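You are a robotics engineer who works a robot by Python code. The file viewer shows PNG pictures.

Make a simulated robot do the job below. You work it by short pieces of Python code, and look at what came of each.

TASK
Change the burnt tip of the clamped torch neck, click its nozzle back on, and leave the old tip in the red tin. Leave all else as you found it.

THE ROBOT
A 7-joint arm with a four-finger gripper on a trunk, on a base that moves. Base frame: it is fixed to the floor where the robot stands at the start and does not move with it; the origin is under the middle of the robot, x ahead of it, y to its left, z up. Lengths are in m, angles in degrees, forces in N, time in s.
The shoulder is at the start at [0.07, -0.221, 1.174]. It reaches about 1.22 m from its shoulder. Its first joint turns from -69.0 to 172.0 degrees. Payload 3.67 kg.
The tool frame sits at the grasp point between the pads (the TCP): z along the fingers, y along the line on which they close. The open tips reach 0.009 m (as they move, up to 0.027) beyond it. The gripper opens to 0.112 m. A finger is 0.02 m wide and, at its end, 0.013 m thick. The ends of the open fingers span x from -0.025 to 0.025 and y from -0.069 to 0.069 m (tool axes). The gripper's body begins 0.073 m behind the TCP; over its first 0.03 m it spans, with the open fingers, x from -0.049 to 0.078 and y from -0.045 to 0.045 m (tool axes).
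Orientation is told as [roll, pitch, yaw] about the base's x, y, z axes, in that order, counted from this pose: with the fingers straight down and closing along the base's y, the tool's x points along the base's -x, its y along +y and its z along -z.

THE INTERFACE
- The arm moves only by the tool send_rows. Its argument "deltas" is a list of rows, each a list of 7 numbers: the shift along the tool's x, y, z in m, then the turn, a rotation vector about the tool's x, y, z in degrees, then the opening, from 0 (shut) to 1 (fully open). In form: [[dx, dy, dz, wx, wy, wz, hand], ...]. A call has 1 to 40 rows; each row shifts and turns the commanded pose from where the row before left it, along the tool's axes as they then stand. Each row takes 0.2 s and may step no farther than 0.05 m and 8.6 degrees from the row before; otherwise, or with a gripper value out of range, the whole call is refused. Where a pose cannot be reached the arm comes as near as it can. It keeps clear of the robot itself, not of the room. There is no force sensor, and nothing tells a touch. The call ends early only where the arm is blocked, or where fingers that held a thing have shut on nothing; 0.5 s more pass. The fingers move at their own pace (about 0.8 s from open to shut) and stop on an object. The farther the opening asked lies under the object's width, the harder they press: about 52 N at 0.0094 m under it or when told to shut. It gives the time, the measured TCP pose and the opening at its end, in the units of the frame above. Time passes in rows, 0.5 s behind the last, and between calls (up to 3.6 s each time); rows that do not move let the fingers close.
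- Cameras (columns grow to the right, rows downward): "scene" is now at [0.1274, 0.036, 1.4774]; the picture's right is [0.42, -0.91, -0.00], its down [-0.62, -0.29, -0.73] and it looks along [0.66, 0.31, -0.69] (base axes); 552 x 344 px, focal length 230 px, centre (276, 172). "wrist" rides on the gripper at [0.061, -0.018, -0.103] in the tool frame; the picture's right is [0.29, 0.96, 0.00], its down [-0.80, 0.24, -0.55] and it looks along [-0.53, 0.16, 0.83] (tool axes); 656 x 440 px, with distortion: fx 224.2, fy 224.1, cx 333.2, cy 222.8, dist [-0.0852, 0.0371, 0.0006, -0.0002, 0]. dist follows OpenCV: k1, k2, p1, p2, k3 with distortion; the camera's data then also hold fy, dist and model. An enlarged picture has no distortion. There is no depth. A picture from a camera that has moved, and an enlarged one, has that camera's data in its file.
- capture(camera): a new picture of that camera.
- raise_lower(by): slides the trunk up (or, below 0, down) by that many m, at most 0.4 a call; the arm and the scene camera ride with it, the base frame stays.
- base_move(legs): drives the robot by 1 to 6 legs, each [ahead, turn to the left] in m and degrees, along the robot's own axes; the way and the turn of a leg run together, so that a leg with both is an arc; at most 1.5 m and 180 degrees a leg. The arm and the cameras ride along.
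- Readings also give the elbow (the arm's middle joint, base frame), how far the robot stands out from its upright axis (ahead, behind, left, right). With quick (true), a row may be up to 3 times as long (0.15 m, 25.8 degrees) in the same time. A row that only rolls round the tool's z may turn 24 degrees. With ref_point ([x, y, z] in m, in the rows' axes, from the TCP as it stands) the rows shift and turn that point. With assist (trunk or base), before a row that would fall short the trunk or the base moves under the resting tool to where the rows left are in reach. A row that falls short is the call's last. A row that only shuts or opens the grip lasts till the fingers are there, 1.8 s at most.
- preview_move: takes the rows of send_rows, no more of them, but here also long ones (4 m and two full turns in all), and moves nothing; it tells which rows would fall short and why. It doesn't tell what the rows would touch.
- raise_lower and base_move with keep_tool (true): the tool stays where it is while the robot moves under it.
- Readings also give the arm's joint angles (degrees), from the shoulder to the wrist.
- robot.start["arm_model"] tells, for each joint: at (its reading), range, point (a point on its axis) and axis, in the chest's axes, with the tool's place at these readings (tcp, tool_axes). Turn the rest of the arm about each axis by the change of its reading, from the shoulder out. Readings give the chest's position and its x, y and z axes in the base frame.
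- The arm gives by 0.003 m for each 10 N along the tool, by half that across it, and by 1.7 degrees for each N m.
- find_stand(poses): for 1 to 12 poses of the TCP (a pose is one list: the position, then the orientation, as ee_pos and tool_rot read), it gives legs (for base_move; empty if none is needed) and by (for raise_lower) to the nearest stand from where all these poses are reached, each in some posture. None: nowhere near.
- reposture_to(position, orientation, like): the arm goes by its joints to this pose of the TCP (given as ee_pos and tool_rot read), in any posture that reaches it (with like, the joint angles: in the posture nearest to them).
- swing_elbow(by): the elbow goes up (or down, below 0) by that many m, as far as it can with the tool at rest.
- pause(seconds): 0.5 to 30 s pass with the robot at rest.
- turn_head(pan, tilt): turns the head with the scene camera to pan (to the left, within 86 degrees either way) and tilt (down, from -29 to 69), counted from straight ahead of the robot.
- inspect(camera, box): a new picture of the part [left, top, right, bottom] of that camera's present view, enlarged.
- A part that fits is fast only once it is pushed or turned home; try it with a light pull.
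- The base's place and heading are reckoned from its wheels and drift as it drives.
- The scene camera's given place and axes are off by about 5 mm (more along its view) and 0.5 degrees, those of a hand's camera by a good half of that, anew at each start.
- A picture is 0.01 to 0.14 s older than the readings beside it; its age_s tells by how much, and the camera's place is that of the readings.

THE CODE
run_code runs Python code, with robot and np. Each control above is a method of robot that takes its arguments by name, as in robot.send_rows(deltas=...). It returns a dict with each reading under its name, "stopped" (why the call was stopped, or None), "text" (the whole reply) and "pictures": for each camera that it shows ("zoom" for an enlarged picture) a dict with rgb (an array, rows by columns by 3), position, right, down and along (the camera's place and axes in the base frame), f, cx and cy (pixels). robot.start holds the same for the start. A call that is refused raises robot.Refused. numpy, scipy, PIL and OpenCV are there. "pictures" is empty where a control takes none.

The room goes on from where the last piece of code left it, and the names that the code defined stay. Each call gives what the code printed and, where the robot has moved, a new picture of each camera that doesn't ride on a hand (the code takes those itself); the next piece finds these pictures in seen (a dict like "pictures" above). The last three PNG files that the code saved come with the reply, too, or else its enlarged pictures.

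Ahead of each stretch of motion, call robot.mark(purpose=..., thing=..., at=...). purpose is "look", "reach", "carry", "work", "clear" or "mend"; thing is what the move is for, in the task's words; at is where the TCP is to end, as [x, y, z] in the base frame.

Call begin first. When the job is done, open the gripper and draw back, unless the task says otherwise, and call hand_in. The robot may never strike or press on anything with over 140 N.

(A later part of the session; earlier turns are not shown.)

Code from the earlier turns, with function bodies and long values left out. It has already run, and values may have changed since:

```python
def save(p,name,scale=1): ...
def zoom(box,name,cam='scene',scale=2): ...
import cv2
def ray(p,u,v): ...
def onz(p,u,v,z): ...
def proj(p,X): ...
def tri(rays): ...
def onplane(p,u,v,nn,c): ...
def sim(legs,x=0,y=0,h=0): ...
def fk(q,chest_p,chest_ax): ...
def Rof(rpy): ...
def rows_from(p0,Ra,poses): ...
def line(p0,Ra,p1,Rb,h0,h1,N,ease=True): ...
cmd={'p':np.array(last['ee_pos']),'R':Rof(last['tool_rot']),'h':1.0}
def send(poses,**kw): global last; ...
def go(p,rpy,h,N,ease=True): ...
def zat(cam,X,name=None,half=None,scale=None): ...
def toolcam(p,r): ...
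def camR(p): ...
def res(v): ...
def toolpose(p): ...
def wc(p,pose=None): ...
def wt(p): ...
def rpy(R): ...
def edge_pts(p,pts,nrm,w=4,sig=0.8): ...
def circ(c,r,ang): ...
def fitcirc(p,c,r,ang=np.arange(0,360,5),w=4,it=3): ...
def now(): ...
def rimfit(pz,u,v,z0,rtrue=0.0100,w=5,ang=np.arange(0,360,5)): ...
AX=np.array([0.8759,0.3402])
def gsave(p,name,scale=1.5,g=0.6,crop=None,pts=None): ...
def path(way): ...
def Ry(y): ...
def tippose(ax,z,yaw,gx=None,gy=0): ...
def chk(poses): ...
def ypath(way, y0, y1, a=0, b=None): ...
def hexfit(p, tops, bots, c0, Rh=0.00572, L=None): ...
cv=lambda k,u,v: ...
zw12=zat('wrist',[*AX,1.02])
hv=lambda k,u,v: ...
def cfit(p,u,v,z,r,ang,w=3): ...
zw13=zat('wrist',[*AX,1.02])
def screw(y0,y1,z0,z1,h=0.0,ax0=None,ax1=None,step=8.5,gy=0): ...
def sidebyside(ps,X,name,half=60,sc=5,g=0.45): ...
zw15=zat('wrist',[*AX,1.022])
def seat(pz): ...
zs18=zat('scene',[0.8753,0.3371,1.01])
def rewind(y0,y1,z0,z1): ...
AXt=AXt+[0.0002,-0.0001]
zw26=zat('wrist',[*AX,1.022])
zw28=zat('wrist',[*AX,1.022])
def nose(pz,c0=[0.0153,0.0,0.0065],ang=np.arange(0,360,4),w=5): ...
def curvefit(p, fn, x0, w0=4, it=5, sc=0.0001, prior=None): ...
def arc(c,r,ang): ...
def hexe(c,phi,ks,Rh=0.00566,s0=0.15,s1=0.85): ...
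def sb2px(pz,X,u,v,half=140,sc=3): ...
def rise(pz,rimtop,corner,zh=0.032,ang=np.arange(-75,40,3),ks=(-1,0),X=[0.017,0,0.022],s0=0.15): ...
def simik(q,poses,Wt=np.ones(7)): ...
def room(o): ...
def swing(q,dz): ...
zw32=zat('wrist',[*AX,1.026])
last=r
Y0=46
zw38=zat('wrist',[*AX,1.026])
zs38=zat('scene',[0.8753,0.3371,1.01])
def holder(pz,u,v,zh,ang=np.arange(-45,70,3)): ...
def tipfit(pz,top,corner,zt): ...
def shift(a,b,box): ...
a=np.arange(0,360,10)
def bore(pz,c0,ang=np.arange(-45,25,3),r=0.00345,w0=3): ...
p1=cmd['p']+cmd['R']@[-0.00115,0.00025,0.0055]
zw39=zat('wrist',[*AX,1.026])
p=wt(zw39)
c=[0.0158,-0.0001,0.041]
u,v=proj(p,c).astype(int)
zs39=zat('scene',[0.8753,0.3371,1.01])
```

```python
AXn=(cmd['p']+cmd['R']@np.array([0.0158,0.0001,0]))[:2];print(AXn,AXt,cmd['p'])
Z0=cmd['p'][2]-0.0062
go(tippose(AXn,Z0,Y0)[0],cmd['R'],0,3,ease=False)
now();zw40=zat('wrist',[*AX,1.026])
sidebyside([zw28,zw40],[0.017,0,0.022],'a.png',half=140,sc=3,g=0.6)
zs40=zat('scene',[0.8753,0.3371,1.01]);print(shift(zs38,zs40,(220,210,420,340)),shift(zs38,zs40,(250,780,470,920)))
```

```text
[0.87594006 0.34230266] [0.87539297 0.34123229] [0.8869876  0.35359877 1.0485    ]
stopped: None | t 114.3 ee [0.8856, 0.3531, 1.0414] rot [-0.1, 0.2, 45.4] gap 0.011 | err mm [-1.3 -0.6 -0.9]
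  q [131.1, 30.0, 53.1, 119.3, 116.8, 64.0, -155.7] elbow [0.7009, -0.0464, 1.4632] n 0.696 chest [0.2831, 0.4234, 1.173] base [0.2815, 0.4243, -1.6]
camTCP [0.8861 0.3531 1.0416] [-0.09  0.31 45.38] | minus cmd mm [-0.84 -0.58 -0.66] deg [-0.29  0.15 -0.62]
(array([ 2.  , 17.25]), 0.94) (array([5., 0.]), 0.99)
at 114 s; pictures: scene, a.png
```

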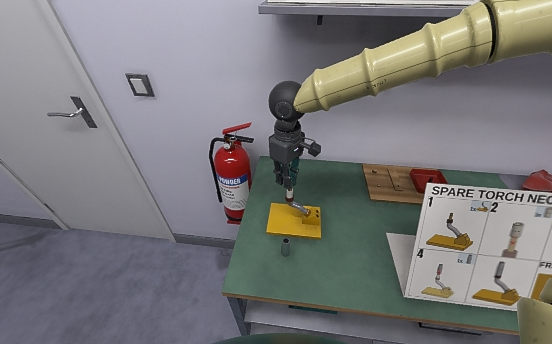

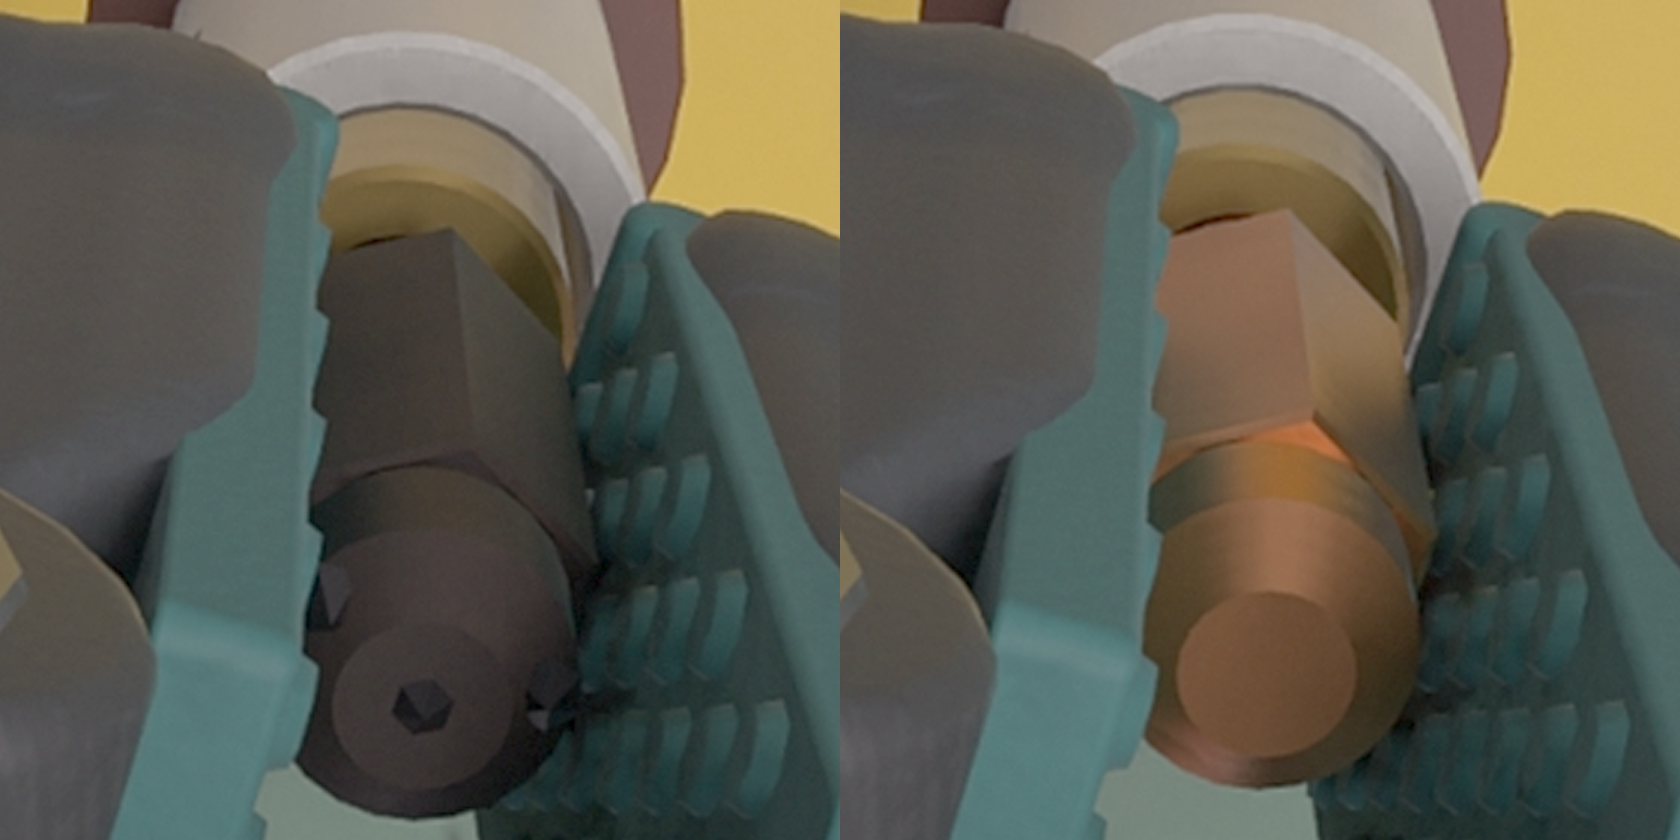

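```python
AXt=np.array([0.8757,0.3416]);Y1=Y0-300
poses=screw(Y0,Y1,Z0-0.0004,Z0-0.0014,ax0=AXn,ax1=AXt)
room(simik(last['joint angles'],poses));chk(poses)
robot.mark(purpose='work',thing='new tip',at=list(poses[-1][0]))
send(poses)
now();zw41=zat('wrist',[*AX,1.024])
sidebyside([zw26,zw41],[0.017,0,0.022],'a.png',half=140,sc=3,g=0.6)
```

```text
axis to card top 0.294, to shelf 0.108 end q [160. -19.   9. 121. 204.  38.  68.] elbow [0.551 0.373 1.621]
36 rows; max step 0.0023 8.3 every row is in reach
stopped: None | t 121.9 ee [0.8705, 0.3565, 1.0413] rot [0.0, 0.5, 105.8] gap 0.011 | err mm [-0.8 -0.3  0.4]
  q [148.6, 12.5, 31.6, 121.4, 140.3, 43.3, 126.7] elbow [0.6368, 0.096, 1.5935] n 0.605 chest [0.2822, 0.4233, 1.1741] base [0.2815, 0.4243, -1.6]
camTCP [0.8707 0.3572 1.0401] [-1.0000e-02  4.2000e-01  1.0573e+02] | minus cmd mm [-0.6   0.46 -0.75] deg [-0.4  -0.12 -0.27]
at 122 s; pictures: scene, a.png
```

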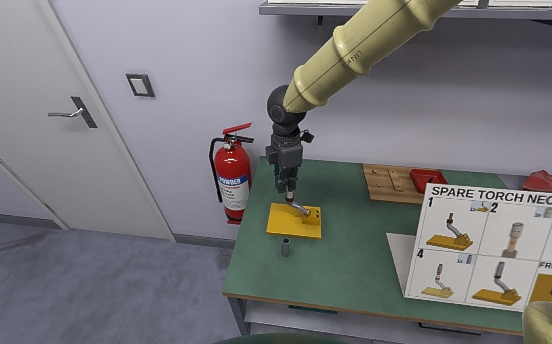

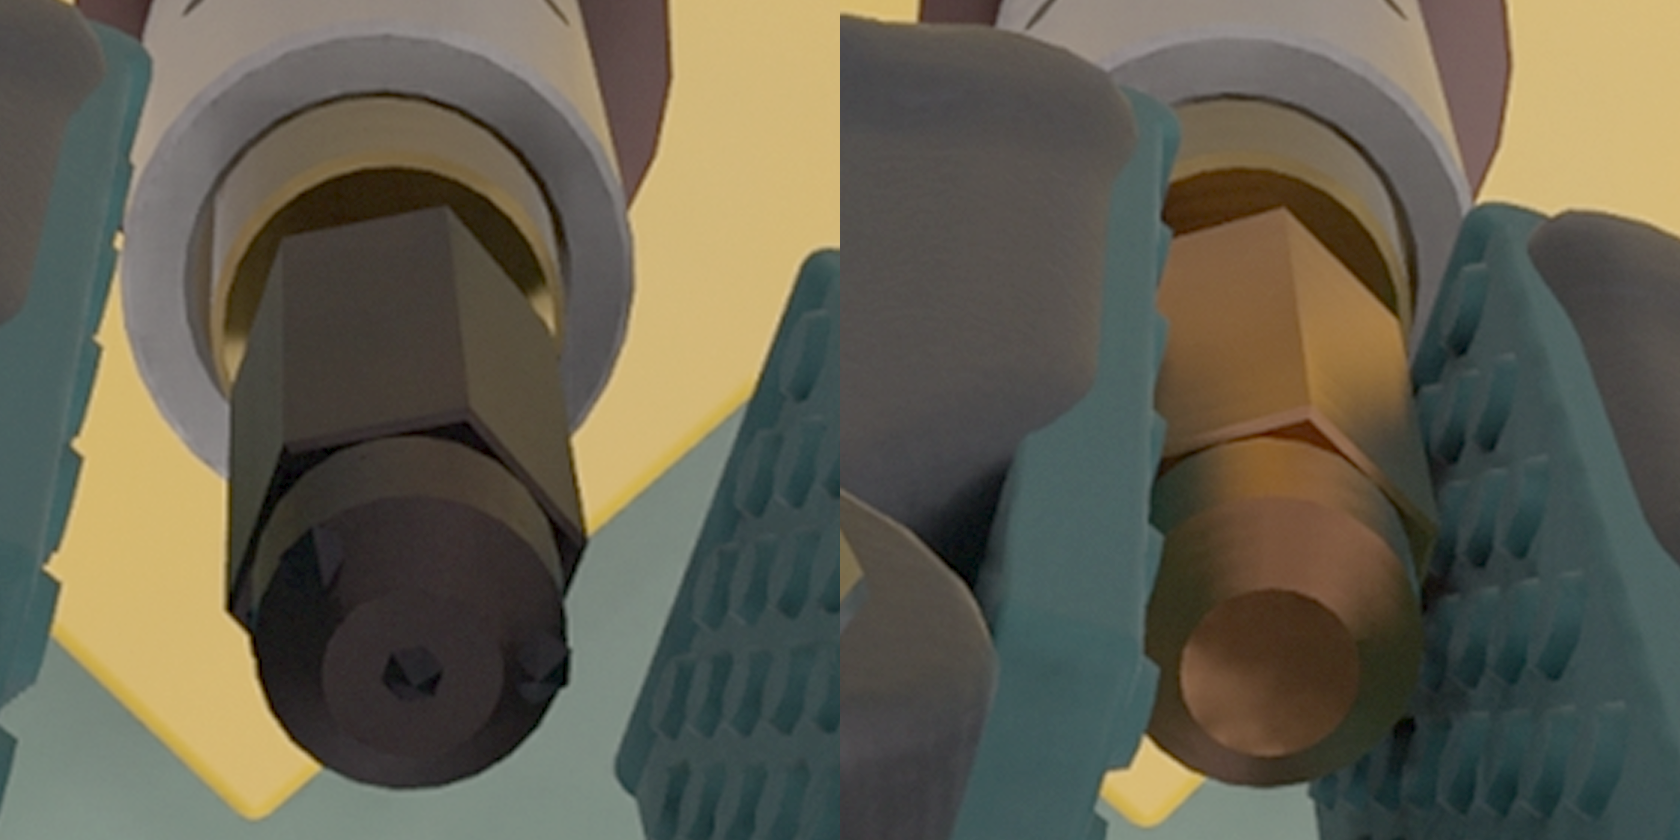

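```python
def riseG(pz,rimtop,corner): return rise(pz,rimtop,corner,ang=np.arange(-40,40,3),s0=0.45)
print(riseG(zw41,(395,169),(443,207)),'(seated reads 0.54)')
robot.mark(purpose='reach',thing='new tip',at=list(tippose(AXt,1.0408,Y0)[0]))
poses=rewind(Y1,Y0,1.0412,1.0408);chk(poses)
send(poses)
now();zw42=zat('wrist',[*AX,1.024])
sidebyside([zw41,zw42],[0.017,0,0.022],'a.png',half=140,sc=3,g=0.6)
```

```text
(array([16.44, -0.36]), 'rise', np.float64(3.52), 'phi', np.float64(-2.6), 'dy', np.float64(0.02), 0.02, 0.01) (seated reads 0.54)
17 rows; max step 0.0079 23.1 every row is in reach
stopped: None | t 126.4 ee [0.8861, 0.3525, 1.0415] rot [-0.1, 0.1, 45.9] gap 0.0224 | err mm [-0.6 -0.5  0.7]
  q [115.7, 36.9, 71.2, 119.6, 106.6, 78.0, -149.9] elbow [0.7344, -0.0961, 1.354] n 0.739 chest [0.2824, 0.4232, 1.1744] base [0.2815, 0.4243, -1.6]
camTCP [0.8863 0.3516 1.0402] [-8.000e-02 -1.000e-02  4.576e+01] | minus cmd mm [-0.37 -1.34 -0.61] deg [-0.05 -0.07 -0.24]
at 126 s; pictures: scene, a.png
```

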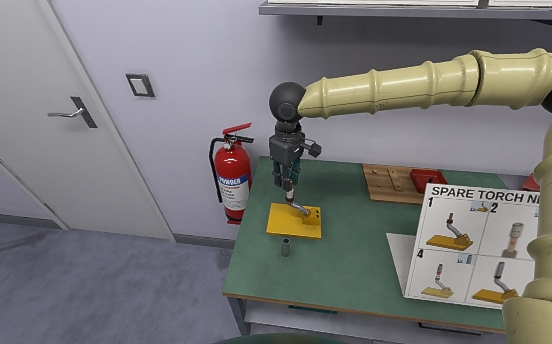

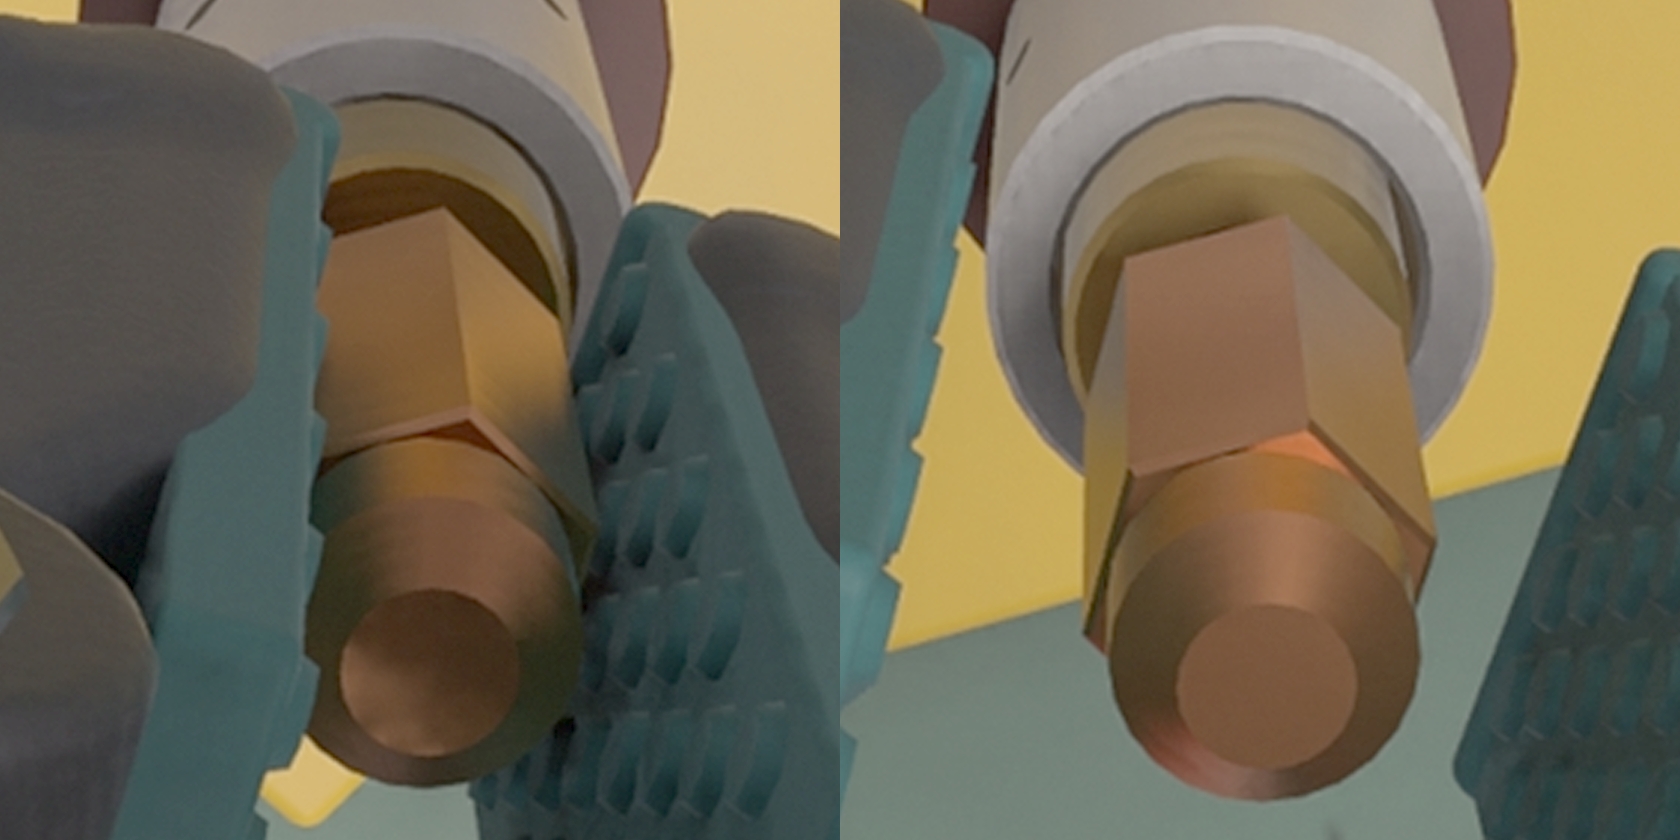

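```python
def topfit(pz,zt=0.0035):
    p=wt(pz);best=None
    for dx in (-0.001,-0.0005,0,0.0005,0.001):
        for dy in (-0.001,-0.0005,0,0.0005,0.001):
            x,e=curvefit(p,lambda v:tuple(np.r_[a_,b_] for a_,b_ in zip(arc([v[0],v[1],zt],0.00261,np.arange(0,360,10)),arc([v[0],v[1],zt+0.002],0.00463,np.arange(0,360,10)))),[0.0157+dx,dy],w0=3,it=3)
            if best is None or e<best[1]: best=(x,e)
    return np.round(best[0]*1000,2),round(best[1],2)
def stroke(z,y0=Y0,y1=Y1):
    pe,Re=tippose(AXt,z,y0)
    poses=[(pe,Re,0.0)]+screw(y0,y1,z,z-abs(y1-y0)/360*0.001-0.0002)
    robot.mark(purpose='work',thing='new tip',at=list(poses[-1][0]));return send(poses)
r=stroke(1.0408)
zw43=zat('wrist',[*AX,1.024])
if r['stopped'] is None:
    robot.mark(purpose='reach',thing='new tip',at=list(tippose(AXt,1.040,Y0)[0]))
    send(rewind(Y1,Y0,1.040,1.040))
now();zw44=zat('wrist',[*AX,1.024]);print(topfit(zw42),topfit(zw44))
sidebyside([zw43,zw44],[0.017,0,0.022],'a.png',half=140,sc=3,g=0.6)
```

```text
stopped: None | t 134.5 ee [0.8709, 0.3575, 1.0391] rot [0.1, 0.2, 105.7] gap 0.0112 | err mm [-0.4  0.7 -0.7]
  q [146.7, 15.2, 33.9, 121.4, 136.4, 45.3, 129.8] elbow [0.6461, 0.0749, 1.583] n 0.618 chest [0.2824, 0.4232, 1.1742] base [0.2815, 0.4243, -1.6]
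stopped: None | t 139.3 ee [0.887, 0.3527, 1.0402] rot [-0.1, 0.1, 45.7] gap 0.0226 | err mm [ 0.3 -0.3  0.2]
  q [114.2, 37.2, 72.9, 119.4, 105.8, 79.4, -149.6] elbow [0.7373, -0.0947, 1.3402] n 0.741 chest [0.2823, 0.4231, 1.1741] base [0.2815, 0.4243, -1.6]
camTCP [0.8866 0.3524 1.0404] [-0.29  0.09 45.85] | minus cmd mm [-0.12 -0.6   0.41] deg [-0.27 -0.14 -0.15]
(array([1.564e+01, 1.000e-02]), 0.13) (array([16.44,  0.42]), 0.17)
at 139 s; pictures: scene, a.png
```

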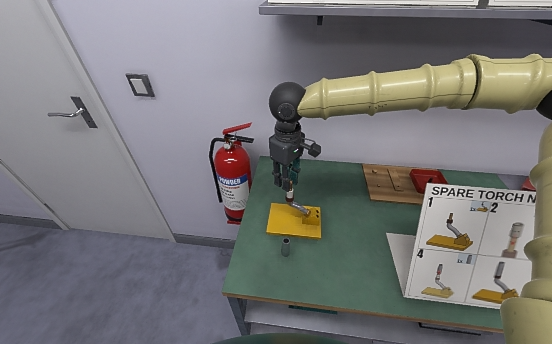

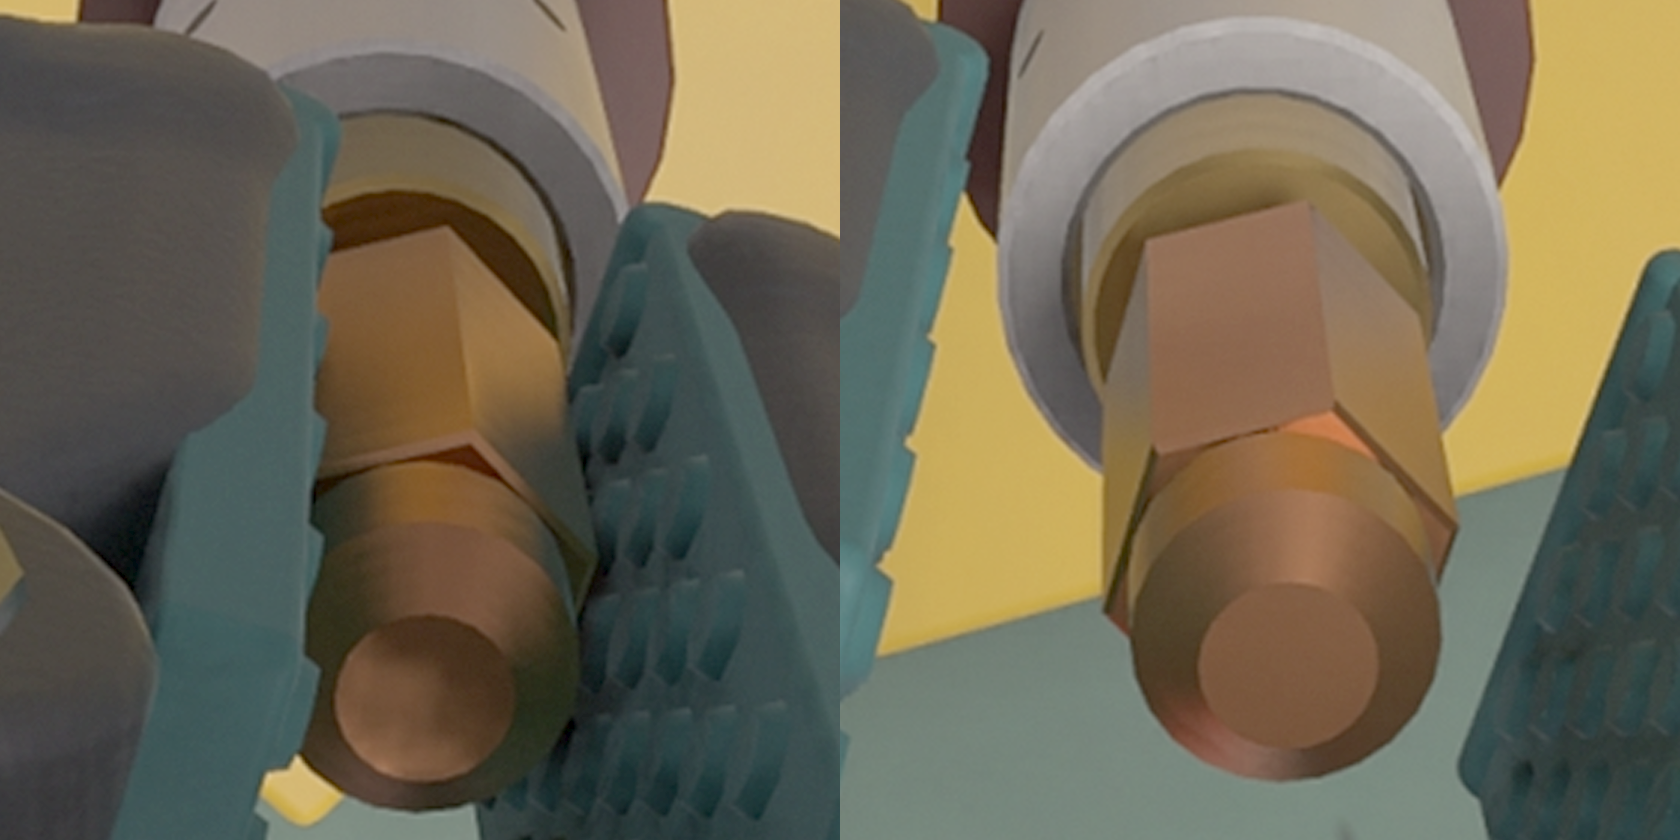

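```python
print(riseG(zw43,(395,190),(447,226)))
sidebyside([zw42,zw44],[0.0185,0,0.032],'a.png',half=70,sc=6,g=0.7)
def rise2(pz,rimtop,corner,zh=0.032):
    # use the diffuser's sharp inner rim as the fixed reference (same yaw only)
    p=wt(pz);X=[0.017,0,0.022];zd=zh+0.006
    c=onz(p,*sb2px(pz,X,*rimtop),zd)-0.0069*np.array([np.cos(np.radians(-17)),np.sin(np.radians(-17)),0])
    x,e1=curvefit(p,lambda v:arc([v[0],v[1],zd],0.00704,np.arange(-110,70,3)),c[:2],w0=2.5)
    h=tri([ray(p,*sb2px(pz,X,*corner)),(np.array([x[0]+0.00566,x[1],0]),np.array([0,0,1.]))])[0]
    y,e2=curvefit(p,lambda v:hexe([x[0],x[1]+v[2],v[0]],v[1]*1e4,(-1,0)),[h[2],0,0],w0=2.5)
    return np.round(x*1000,2),'rel',round((zh-y[0])*1000,2),'phi',round(y[1]*1e4,1),'dy',round(y[2]*1000,2),round(e1,2),round(e2,2)
print(rise2(zw42,(403,95),(447,214)));print(rise2(zw44,(418,89),(470,203)))
```

```text
(array([15.69, -0.15]), 'rise', np.float64(2.84), 'phi', np.float64(-0.7), 'dy', np.float64(0.0), 0.01, 0.0)
(array([16.03,  0.07]), 'rel', np.float64(2.85), 'phi', np.float64(-2.2), 'dy', np.float64(-0.23), 0.24, 0.0)
(array([16.44,  0.43]), 'rel', np.float64(1.77), 'phi', np.float64(-1.2), 'dy', np.float64(0.0), 0.03, 0.01)
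at 139 s; pictures: a.png
```

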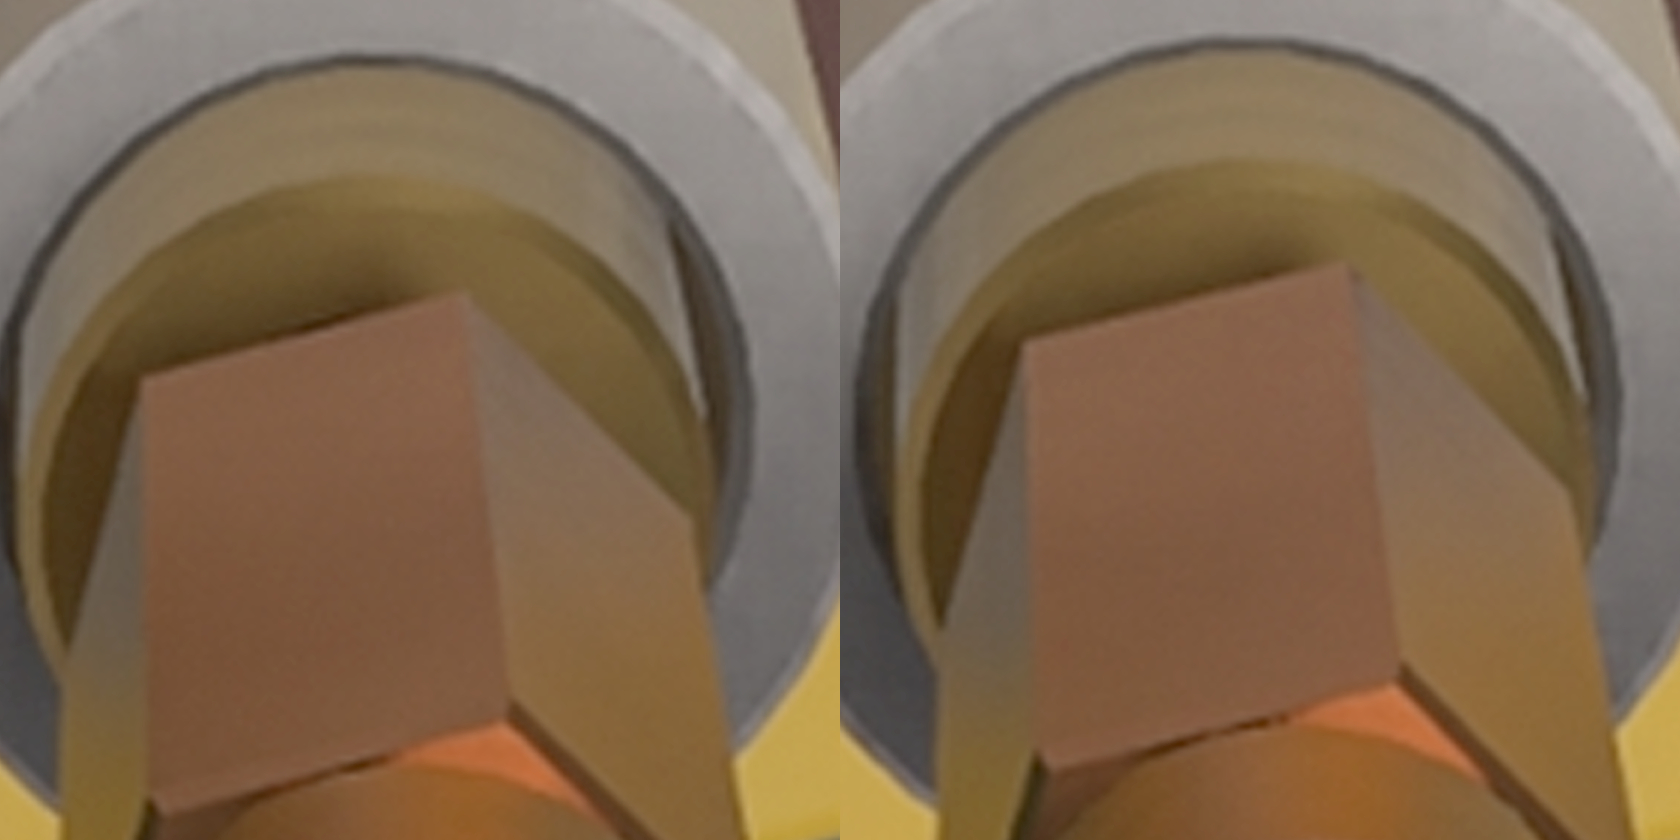

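```python
GX=0.0160
r=stroke(1.040)
zw45=zat('wrist',[*AX,1.024])
GX=0.0158
if r['stopped'] is None:
    robot.mark(purpose='reach',thing='new tip',at=list(tippose(AXt,1.039,Y0)[0]))
    send(rewind(Y1,Y0,1.0392,1.0392))
now();zw46=zat('wrist',[*AX,1.024]);print(topfit(zw46))
sidebyside([zw45,zw46],[0.017,0,0.022],'a.png',half=140,sc=3,g=0.6)
sidebyside([zw44,zw46],[0.0185,0,0.032],'b.png',half=70,sc=6,g=0.7)
```

```text
stopped: None | t 147.6 ee [0.8705, 0.3565, 1.0386] rot [0.2, 0.2, 106.0] gap 0.0112 | err mm [-0.8 -0.5 -0.4]
  q [144.6, 17.9, 36.7, 121.4, 132.1, 47.9, 133.1] elbow [0.6577, 0.0514, 1.5642] n 0.634 chest [0.2825, 0.4228, 1.1743] base [0.2815, 0.4242, -1.6]
stopped: None | t 151.9 ee [0.8846, 0.3525, 1.0405] rot [-0.1, 0.1, 46.3] gap 0.0227 | err mm [-2.1 -0.5  1.3]
  q [113.2, 37.5, 74.1, 119.6, 105.3, 80.2, -149.8] elbow [0.7403, -0.1001, 1.3364] n 0.745 chest [0.2823, 0.4231, 1.174] base [0.2815, 0.4242, -1.6]
camTCP [0.8847 0.352  1.0403] [-2.00e-01 -2.00e-02  4.65e+01] | minus cmd mm [-2.02 -1.    1.06] deg [-0.13 -0.16  0.5 ]
(array([15.39, -0.93]), 0.26)
at 152 s; pictures: scene, a.png, b.png
```

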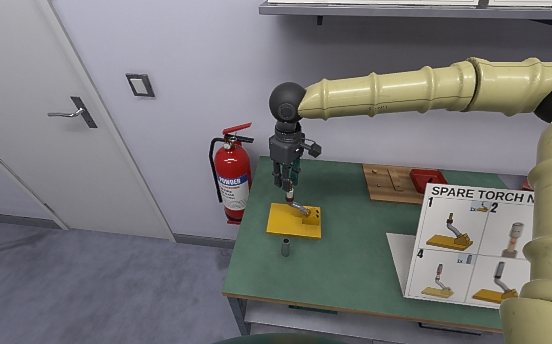

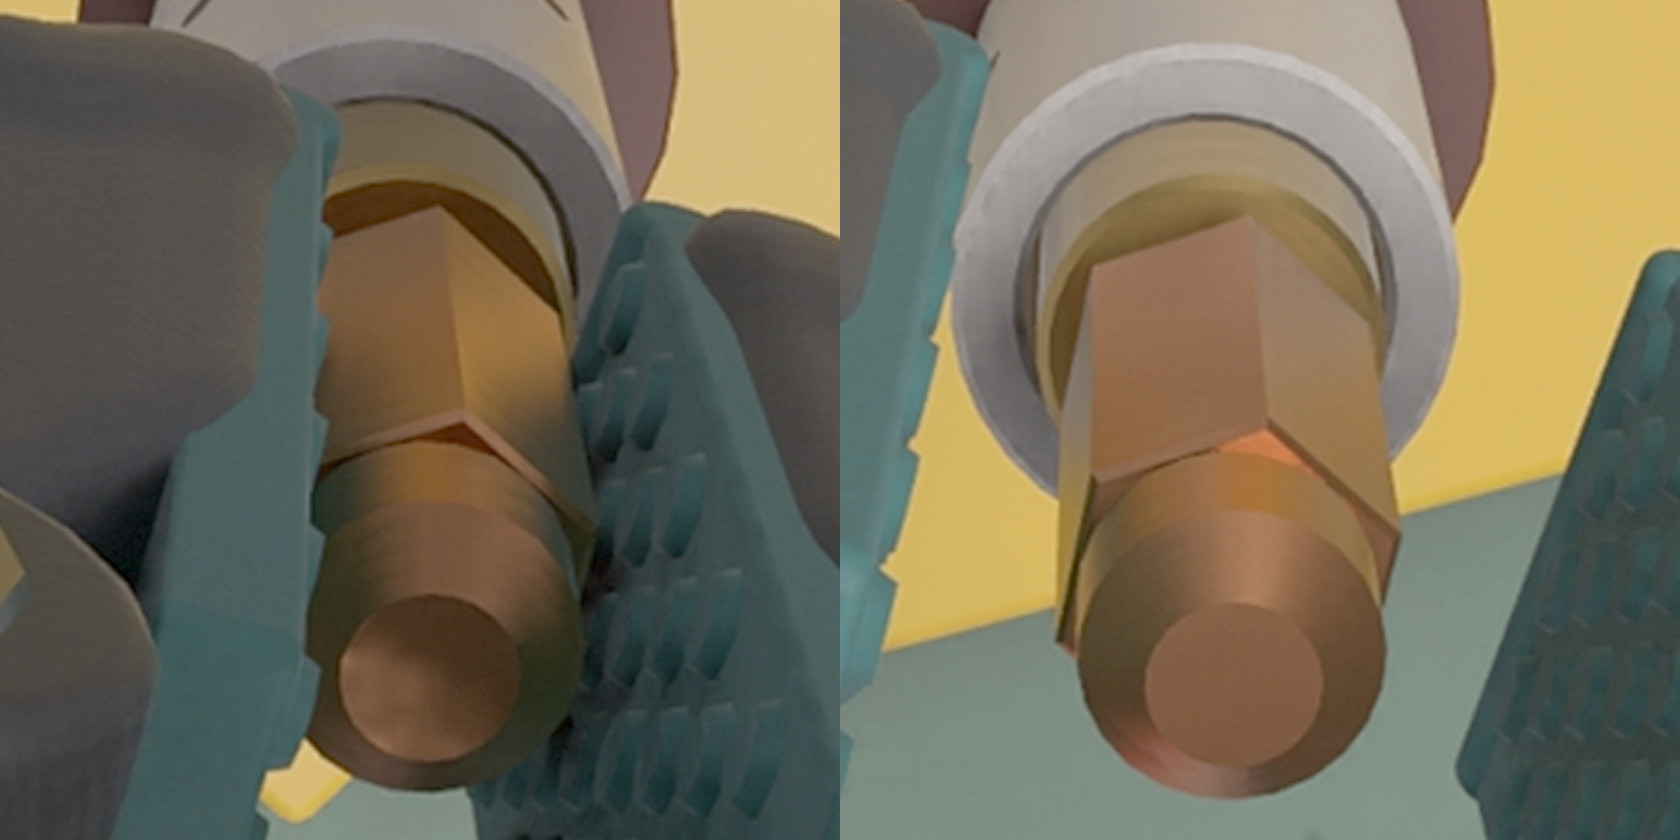

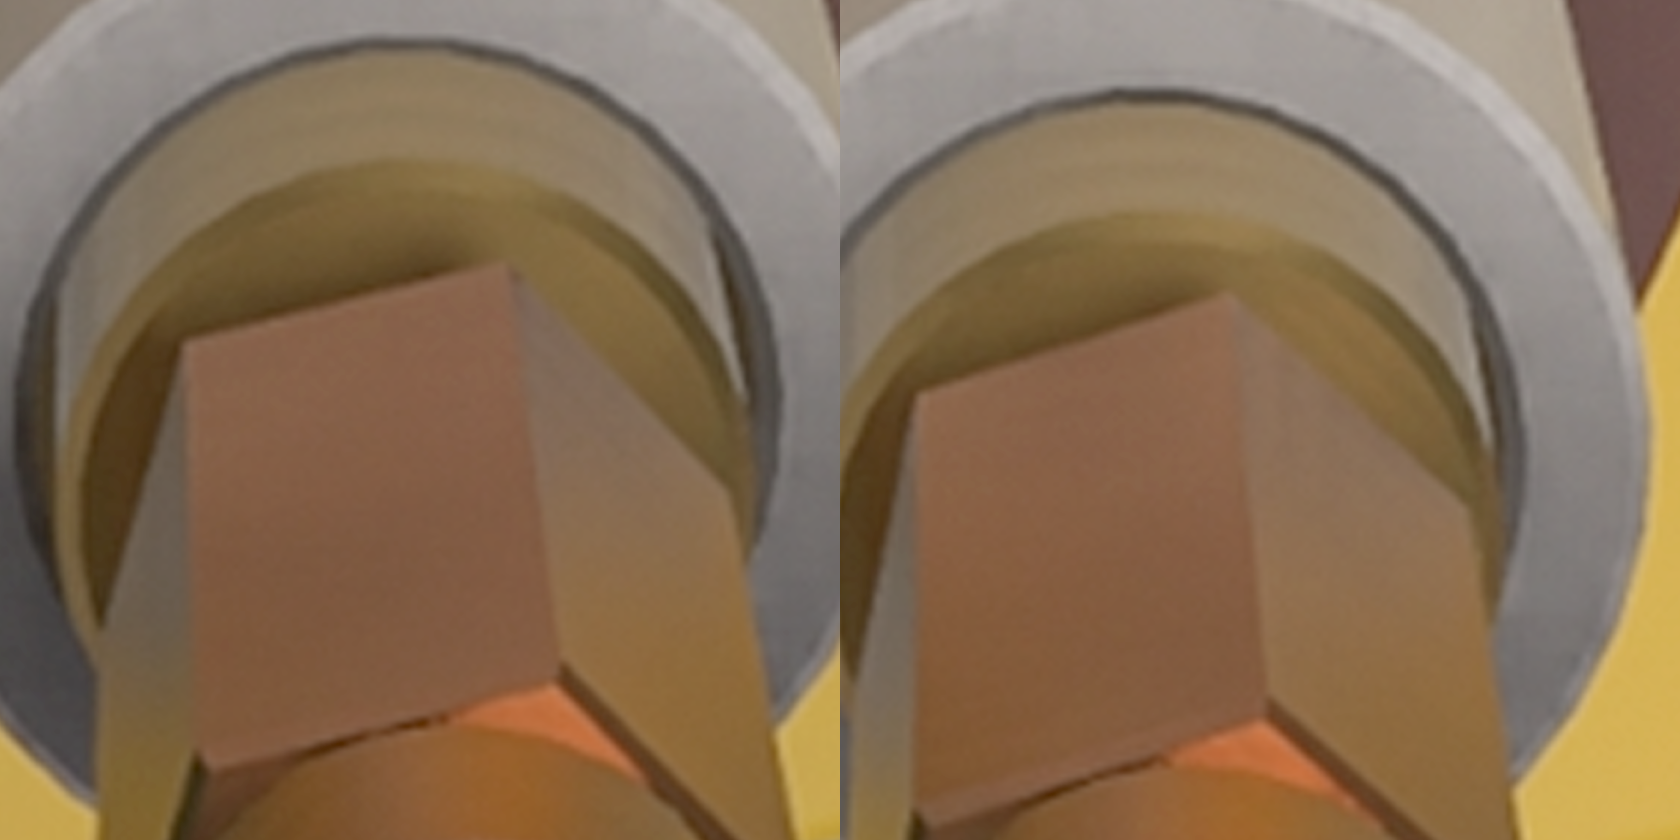

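```python
print(riseG(zw45,(398,180),(439,205)));print(rise2(zw46,(372,114),(408,215)))
print('seated old tip, gripped',riseG(zw13,(395,212),(443,225)))
```

```text
(array([16.06, -0.13]), 'rise', np.float64(2.07), 'phi', np.float64(-4.5), 'dy', np.float64(-0.0), 0.02, 0.0)
(array([15.08, -0.96]), 'rel', np.float64(0.82), 'phi', np.float64(-4.7), 'dy', np.float64(0.16), 0.06, 0.01)
seated old tip, gripped (array([ 1.5e+01, -1.0e-02]), 'rise', np.float64(0.55), 'phi', np.float64(0.5), 'dy', np.float64(-0.01), 0.0, 0.01)
at 152 s; pictures: none, as the robot has not moved
```

```python
GX=0.0154
pe,Re=tippose(AXt,1.0390,50,gy=-0.0004)
poses=[(pe,Re,0.14),(pe,Re,0.0)]+screw(50,-254,1.0390,1.0380)
robot.mark(purpose='work',thing='new tip',at=list(poses[-1][0]));send(poses)
now();zw47=zat('wrist',[*AX,1.023])
sidebyside([zw45,zw47],[0.017,0,0.022],'a.png',half=140,sc=3,g=0.6)
```

```text
stopped: None | t 160.1 ee [0.8716, 0.3556, 1.0391] rot [0.0, 0.2, 106.2] gap 0.011 | err mm [ 0.1 -0.8  1.1]
  q [142.4, 20.7, 39.7, 121.5, 128.2, 50.8, 136.4] elbow [0.6652, 0.0288, 1.5497] n 0.646 chest [0.2836, 0.4249, 1.1727] base [0.2815, 0.4242, -1.6]
camTCP [0.8696 0.357  1.0374] [-6.0000e-02  1.4000e-01  1.0611e+02] | minus cmd mm [-1.82  0.63 -0.57] deg [-0.12 -0.1   0.11]
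at 160 s; pictures: scene, a.png
```

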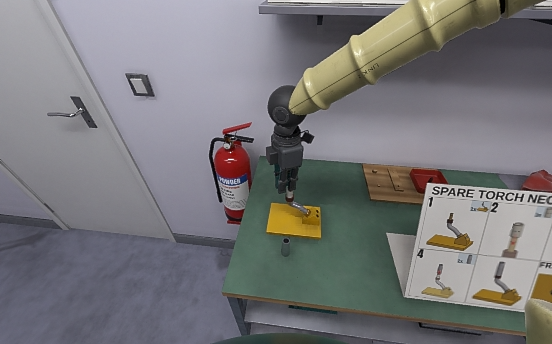

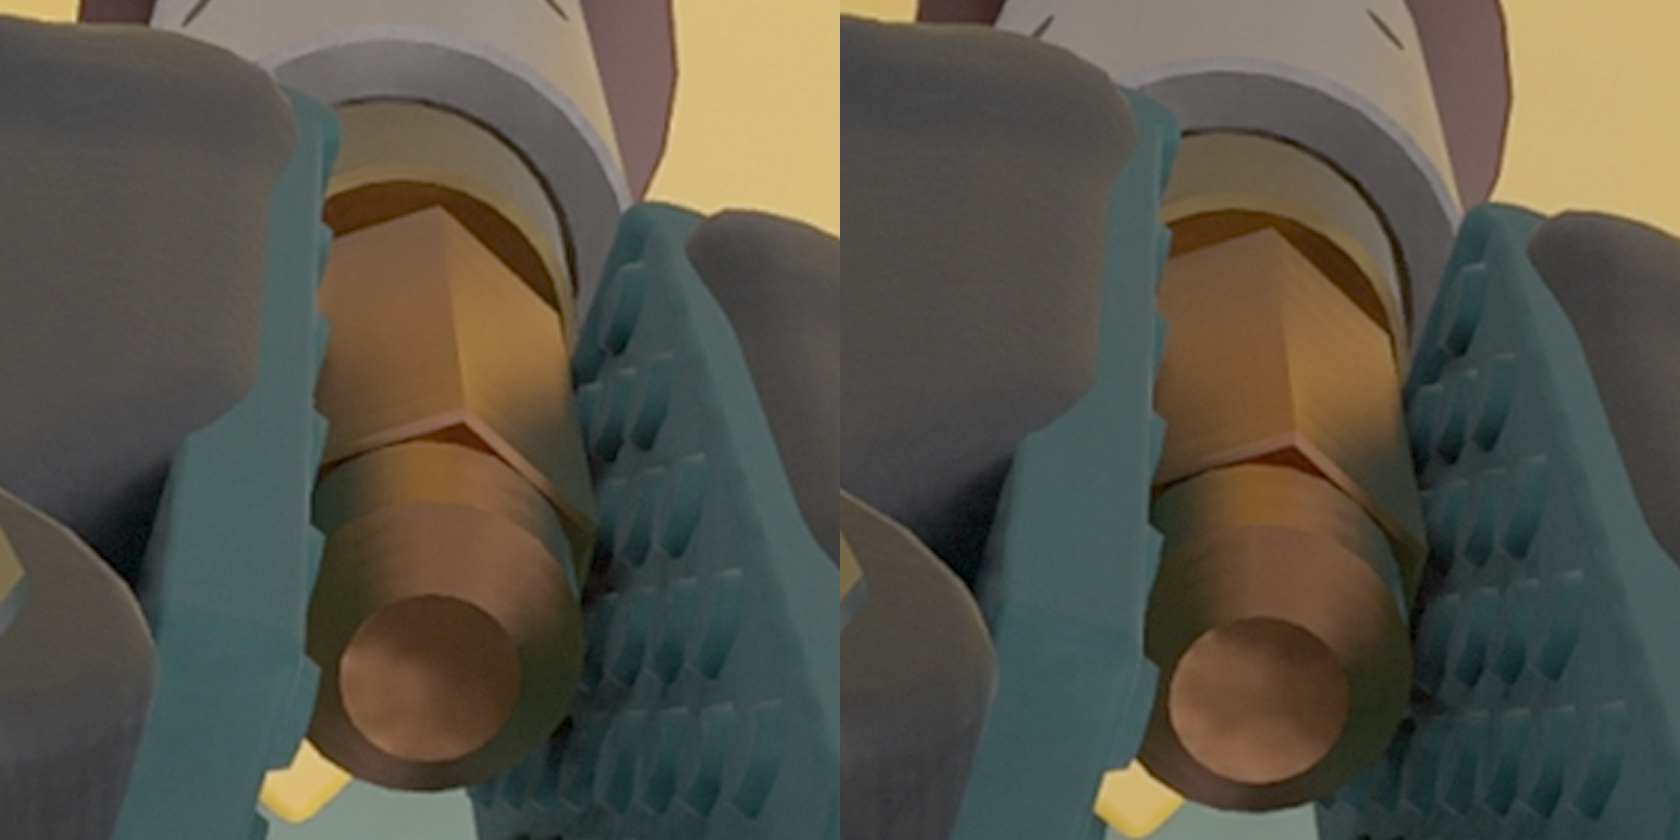

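```python
rr=riseG(zw47,(388,209),(429,226));print(rr)
GX=0.0156
robot.mark(purpose='reach',thing='new tip',at=list(tippose(AXt,1.0382,50)[0]))
send(rewind(-254,50,1.0382,1.0382))
now();zw48=zat('wrist',[*AX,1.023]);print(topfit(zw48))
sidebyside([zw46,zw48],[0.017,0,0.022],'a.png',half=140,sc=3,g=0.6)
```

```text
(array([15.04, -0.09]), 'rise', np.float64(1.26), 'phi', np.float64(-3.8), 'dy', np.float64(0.01), 0.03, 0.0)
stopped: None | t 164.4 ee [0.8834, 0.3541, 1.0395] rot [-0.4, 0.4, 50.0] gap 0.0221 | err mm [-2.3  0.5  1.3]
  q [112.3, 37.5, 75.3, 119.7, 104.9, 81.3, -153.0] elbow [0.7411, -0.0982, 1.33] n 0.746 chest [0.2832, 0.4249, 1.1727] base [0.2815, 0.4242, -1.6]
camTCP [0.8852 0.3537 1.0406] [-0.22  0.31 50.15] | minus cmd mm [-0.5   0.12  2.41] deg [-0.37  0.03  0.15]
(array([15.81, -1.49]), 0.52)
at 164 s; pictures: scene, a.png
```

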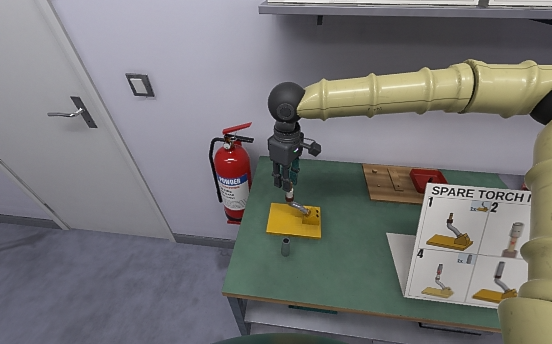

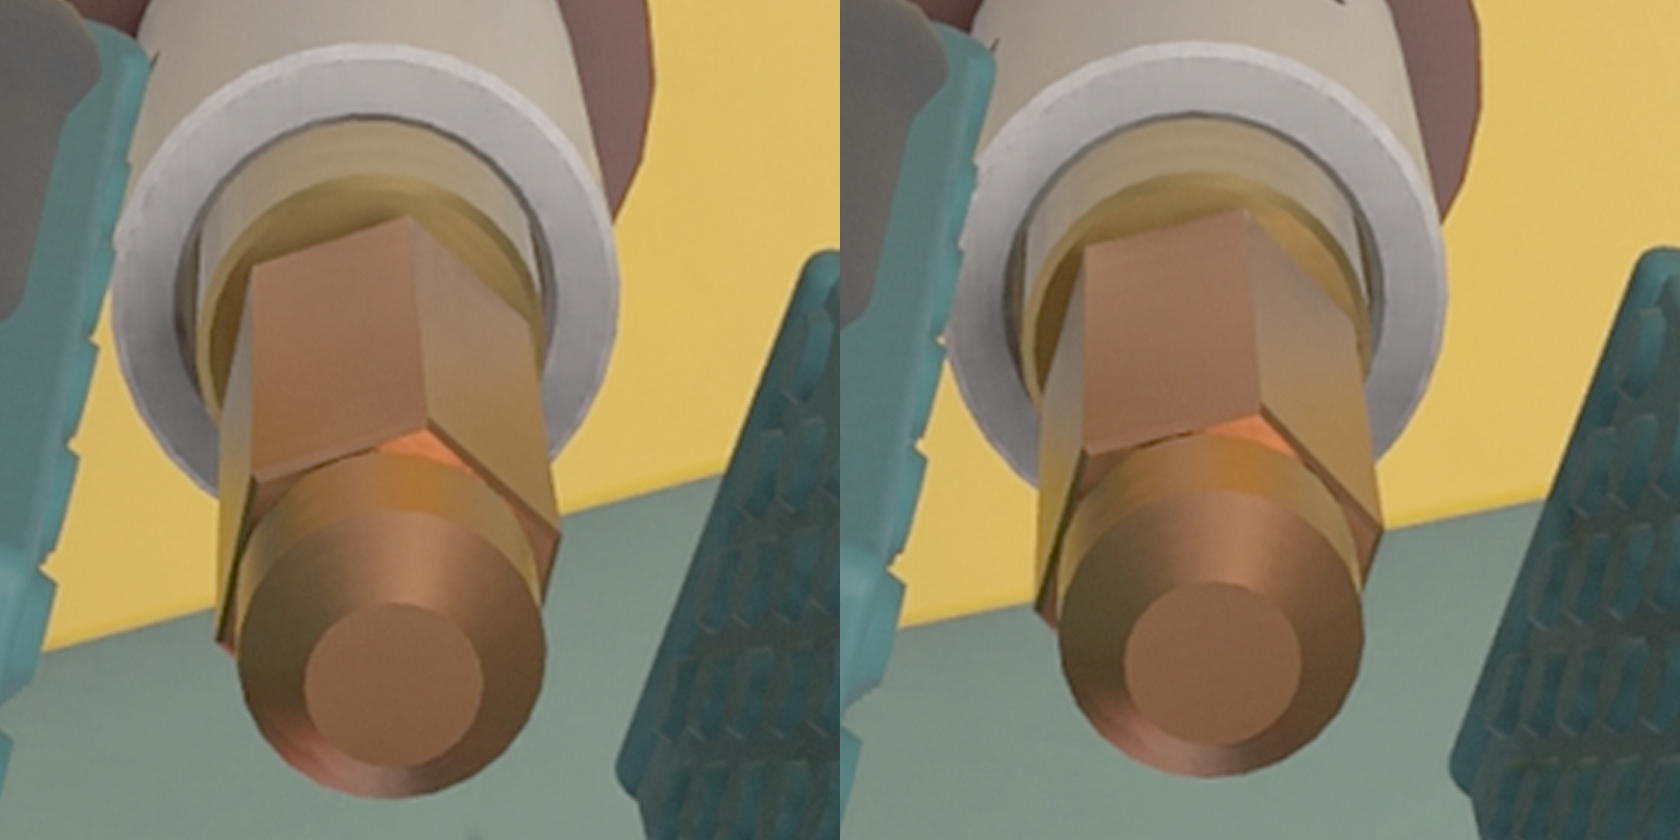

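```python
GX=0.0153
pe,Re=tippose(AXt,1.0372,50,gy=-0.0009)
poses=[(pe,Re,0.14),(pe,Re,0.0)]+screw(50,-175,1.0372,1.0365)
robot.mark(purpose='work',thing='new tip',at=list(tippose(AXt,1.0365,-205)[0]));send(poses)
now();zw49=zat('wrist',[*AX,1.022])
sidebyside([zw15,zw49],[0.017,0,0.022],'a.png',half=140,sc=3,g=0.6)
```

```text
stopped: None | t 170.9 ee [0.8597, 0.3399, 1.04] rot [0.1, 0.2, -175.0] gap 0.0113 | err mm [-0.8 -0.4  3.5]
  q [131.5, 32.6, 53.5, 123.5, 114.6, 64.0, 67.3] elbow [0.6933, -0.0654, 1.459] n 0.692 chest [0.2835, 0.424, 1.1729] base [0.2815, 0.4242, -1.6]
camTCP [0.8594 0.3406 1.039 ] [ 4.0000e-02  1.5000e-01 -1.7487e+02] | minus cmd mm [-1.05  0.37  2.46] deg [-0.02 -0.15  0.13]
at 171 s; pictures: scene, a.png
```

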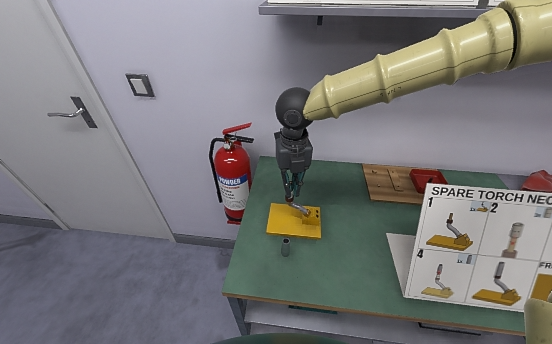

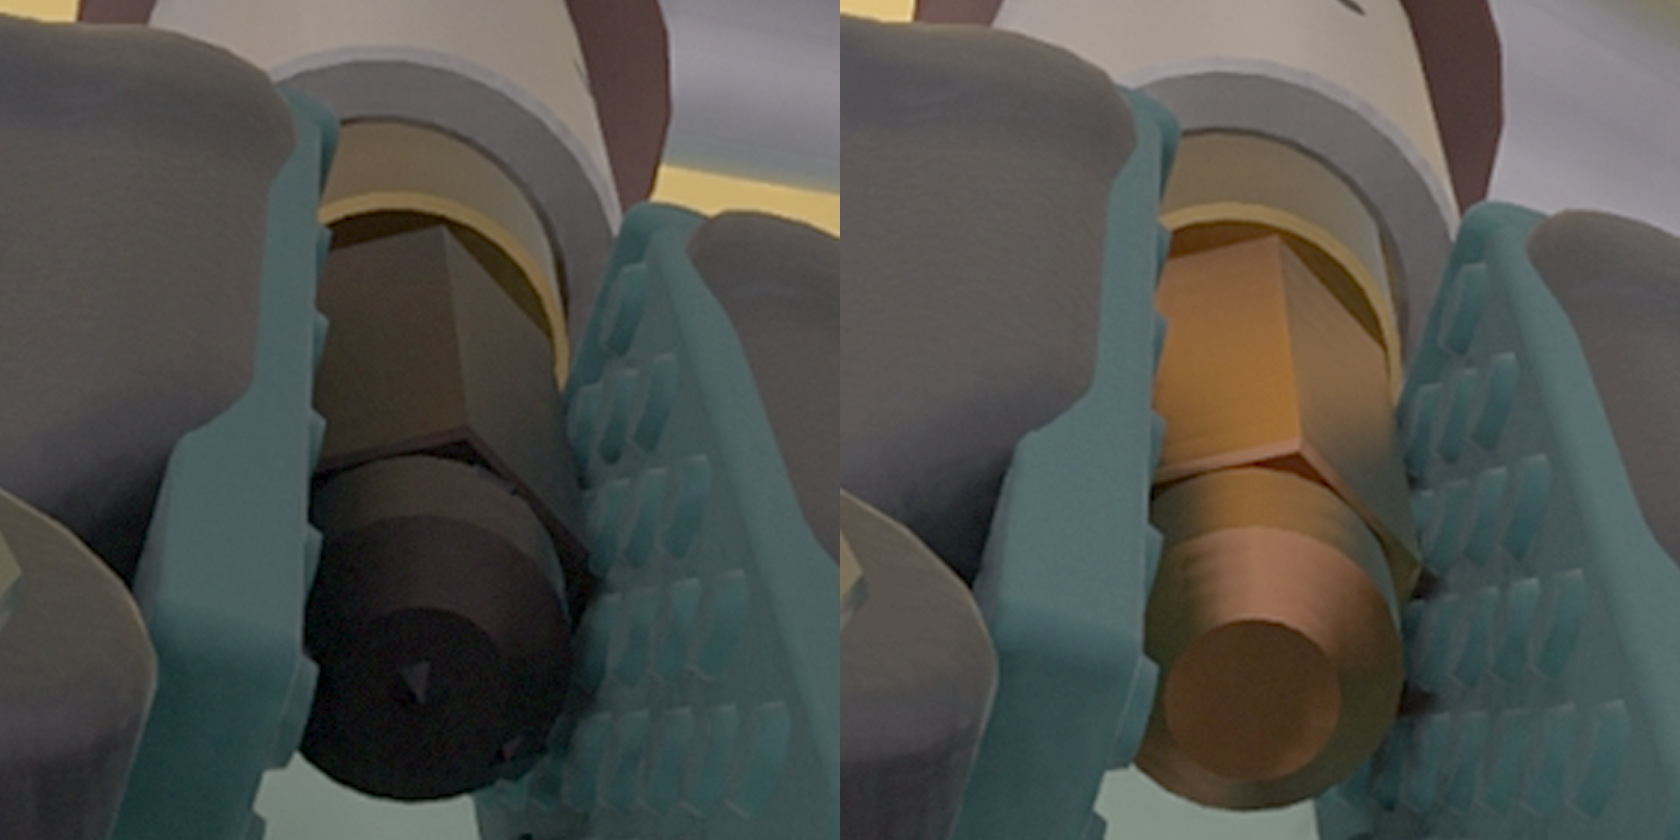

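```python
print(riseG(zw49,(392,220),(438,235)))
send(screw(-175,-209,1.0365,1.0368))
now();zw50=zat('wrist',[*AX,1.022])
sidebyside([zw49,zw50],[0.017,0,0.022],'a.png',half=140,sc=3,g=0.6)
```

```text
(array([14.64, -0.17]), 'rise', np.float64(0.66), 'phi', np.float64(-0.1), 'dy', np.float64(0.0), 0.01, 0.02)
stopped: None | t 172.6 ee [0.8601, 0.3491, 1.0381] rot [0.3, 0.2, 151.5] gap 0.0113 | err mm [-2.2  0.1  1.3]
  q [135.0, 29.0, 49.5, 122.9, 118.4, 60.2, 98.9] elbow [0.6896, -0.034, 1.4864] n 0.682 chest [0.2828, 0.4224, 1.1732] base [0.2815, 0.4242, -1.6]
camTCP [0.8596 0.3503 1.038 ] [2.0000e-01 8.0000e-02 1.5137e+02] | minus cmd mm [-2.68  1.29  1.18] deg [-0.21  0.02  0.37]
at 173 s; pictures: scene, a.png
```

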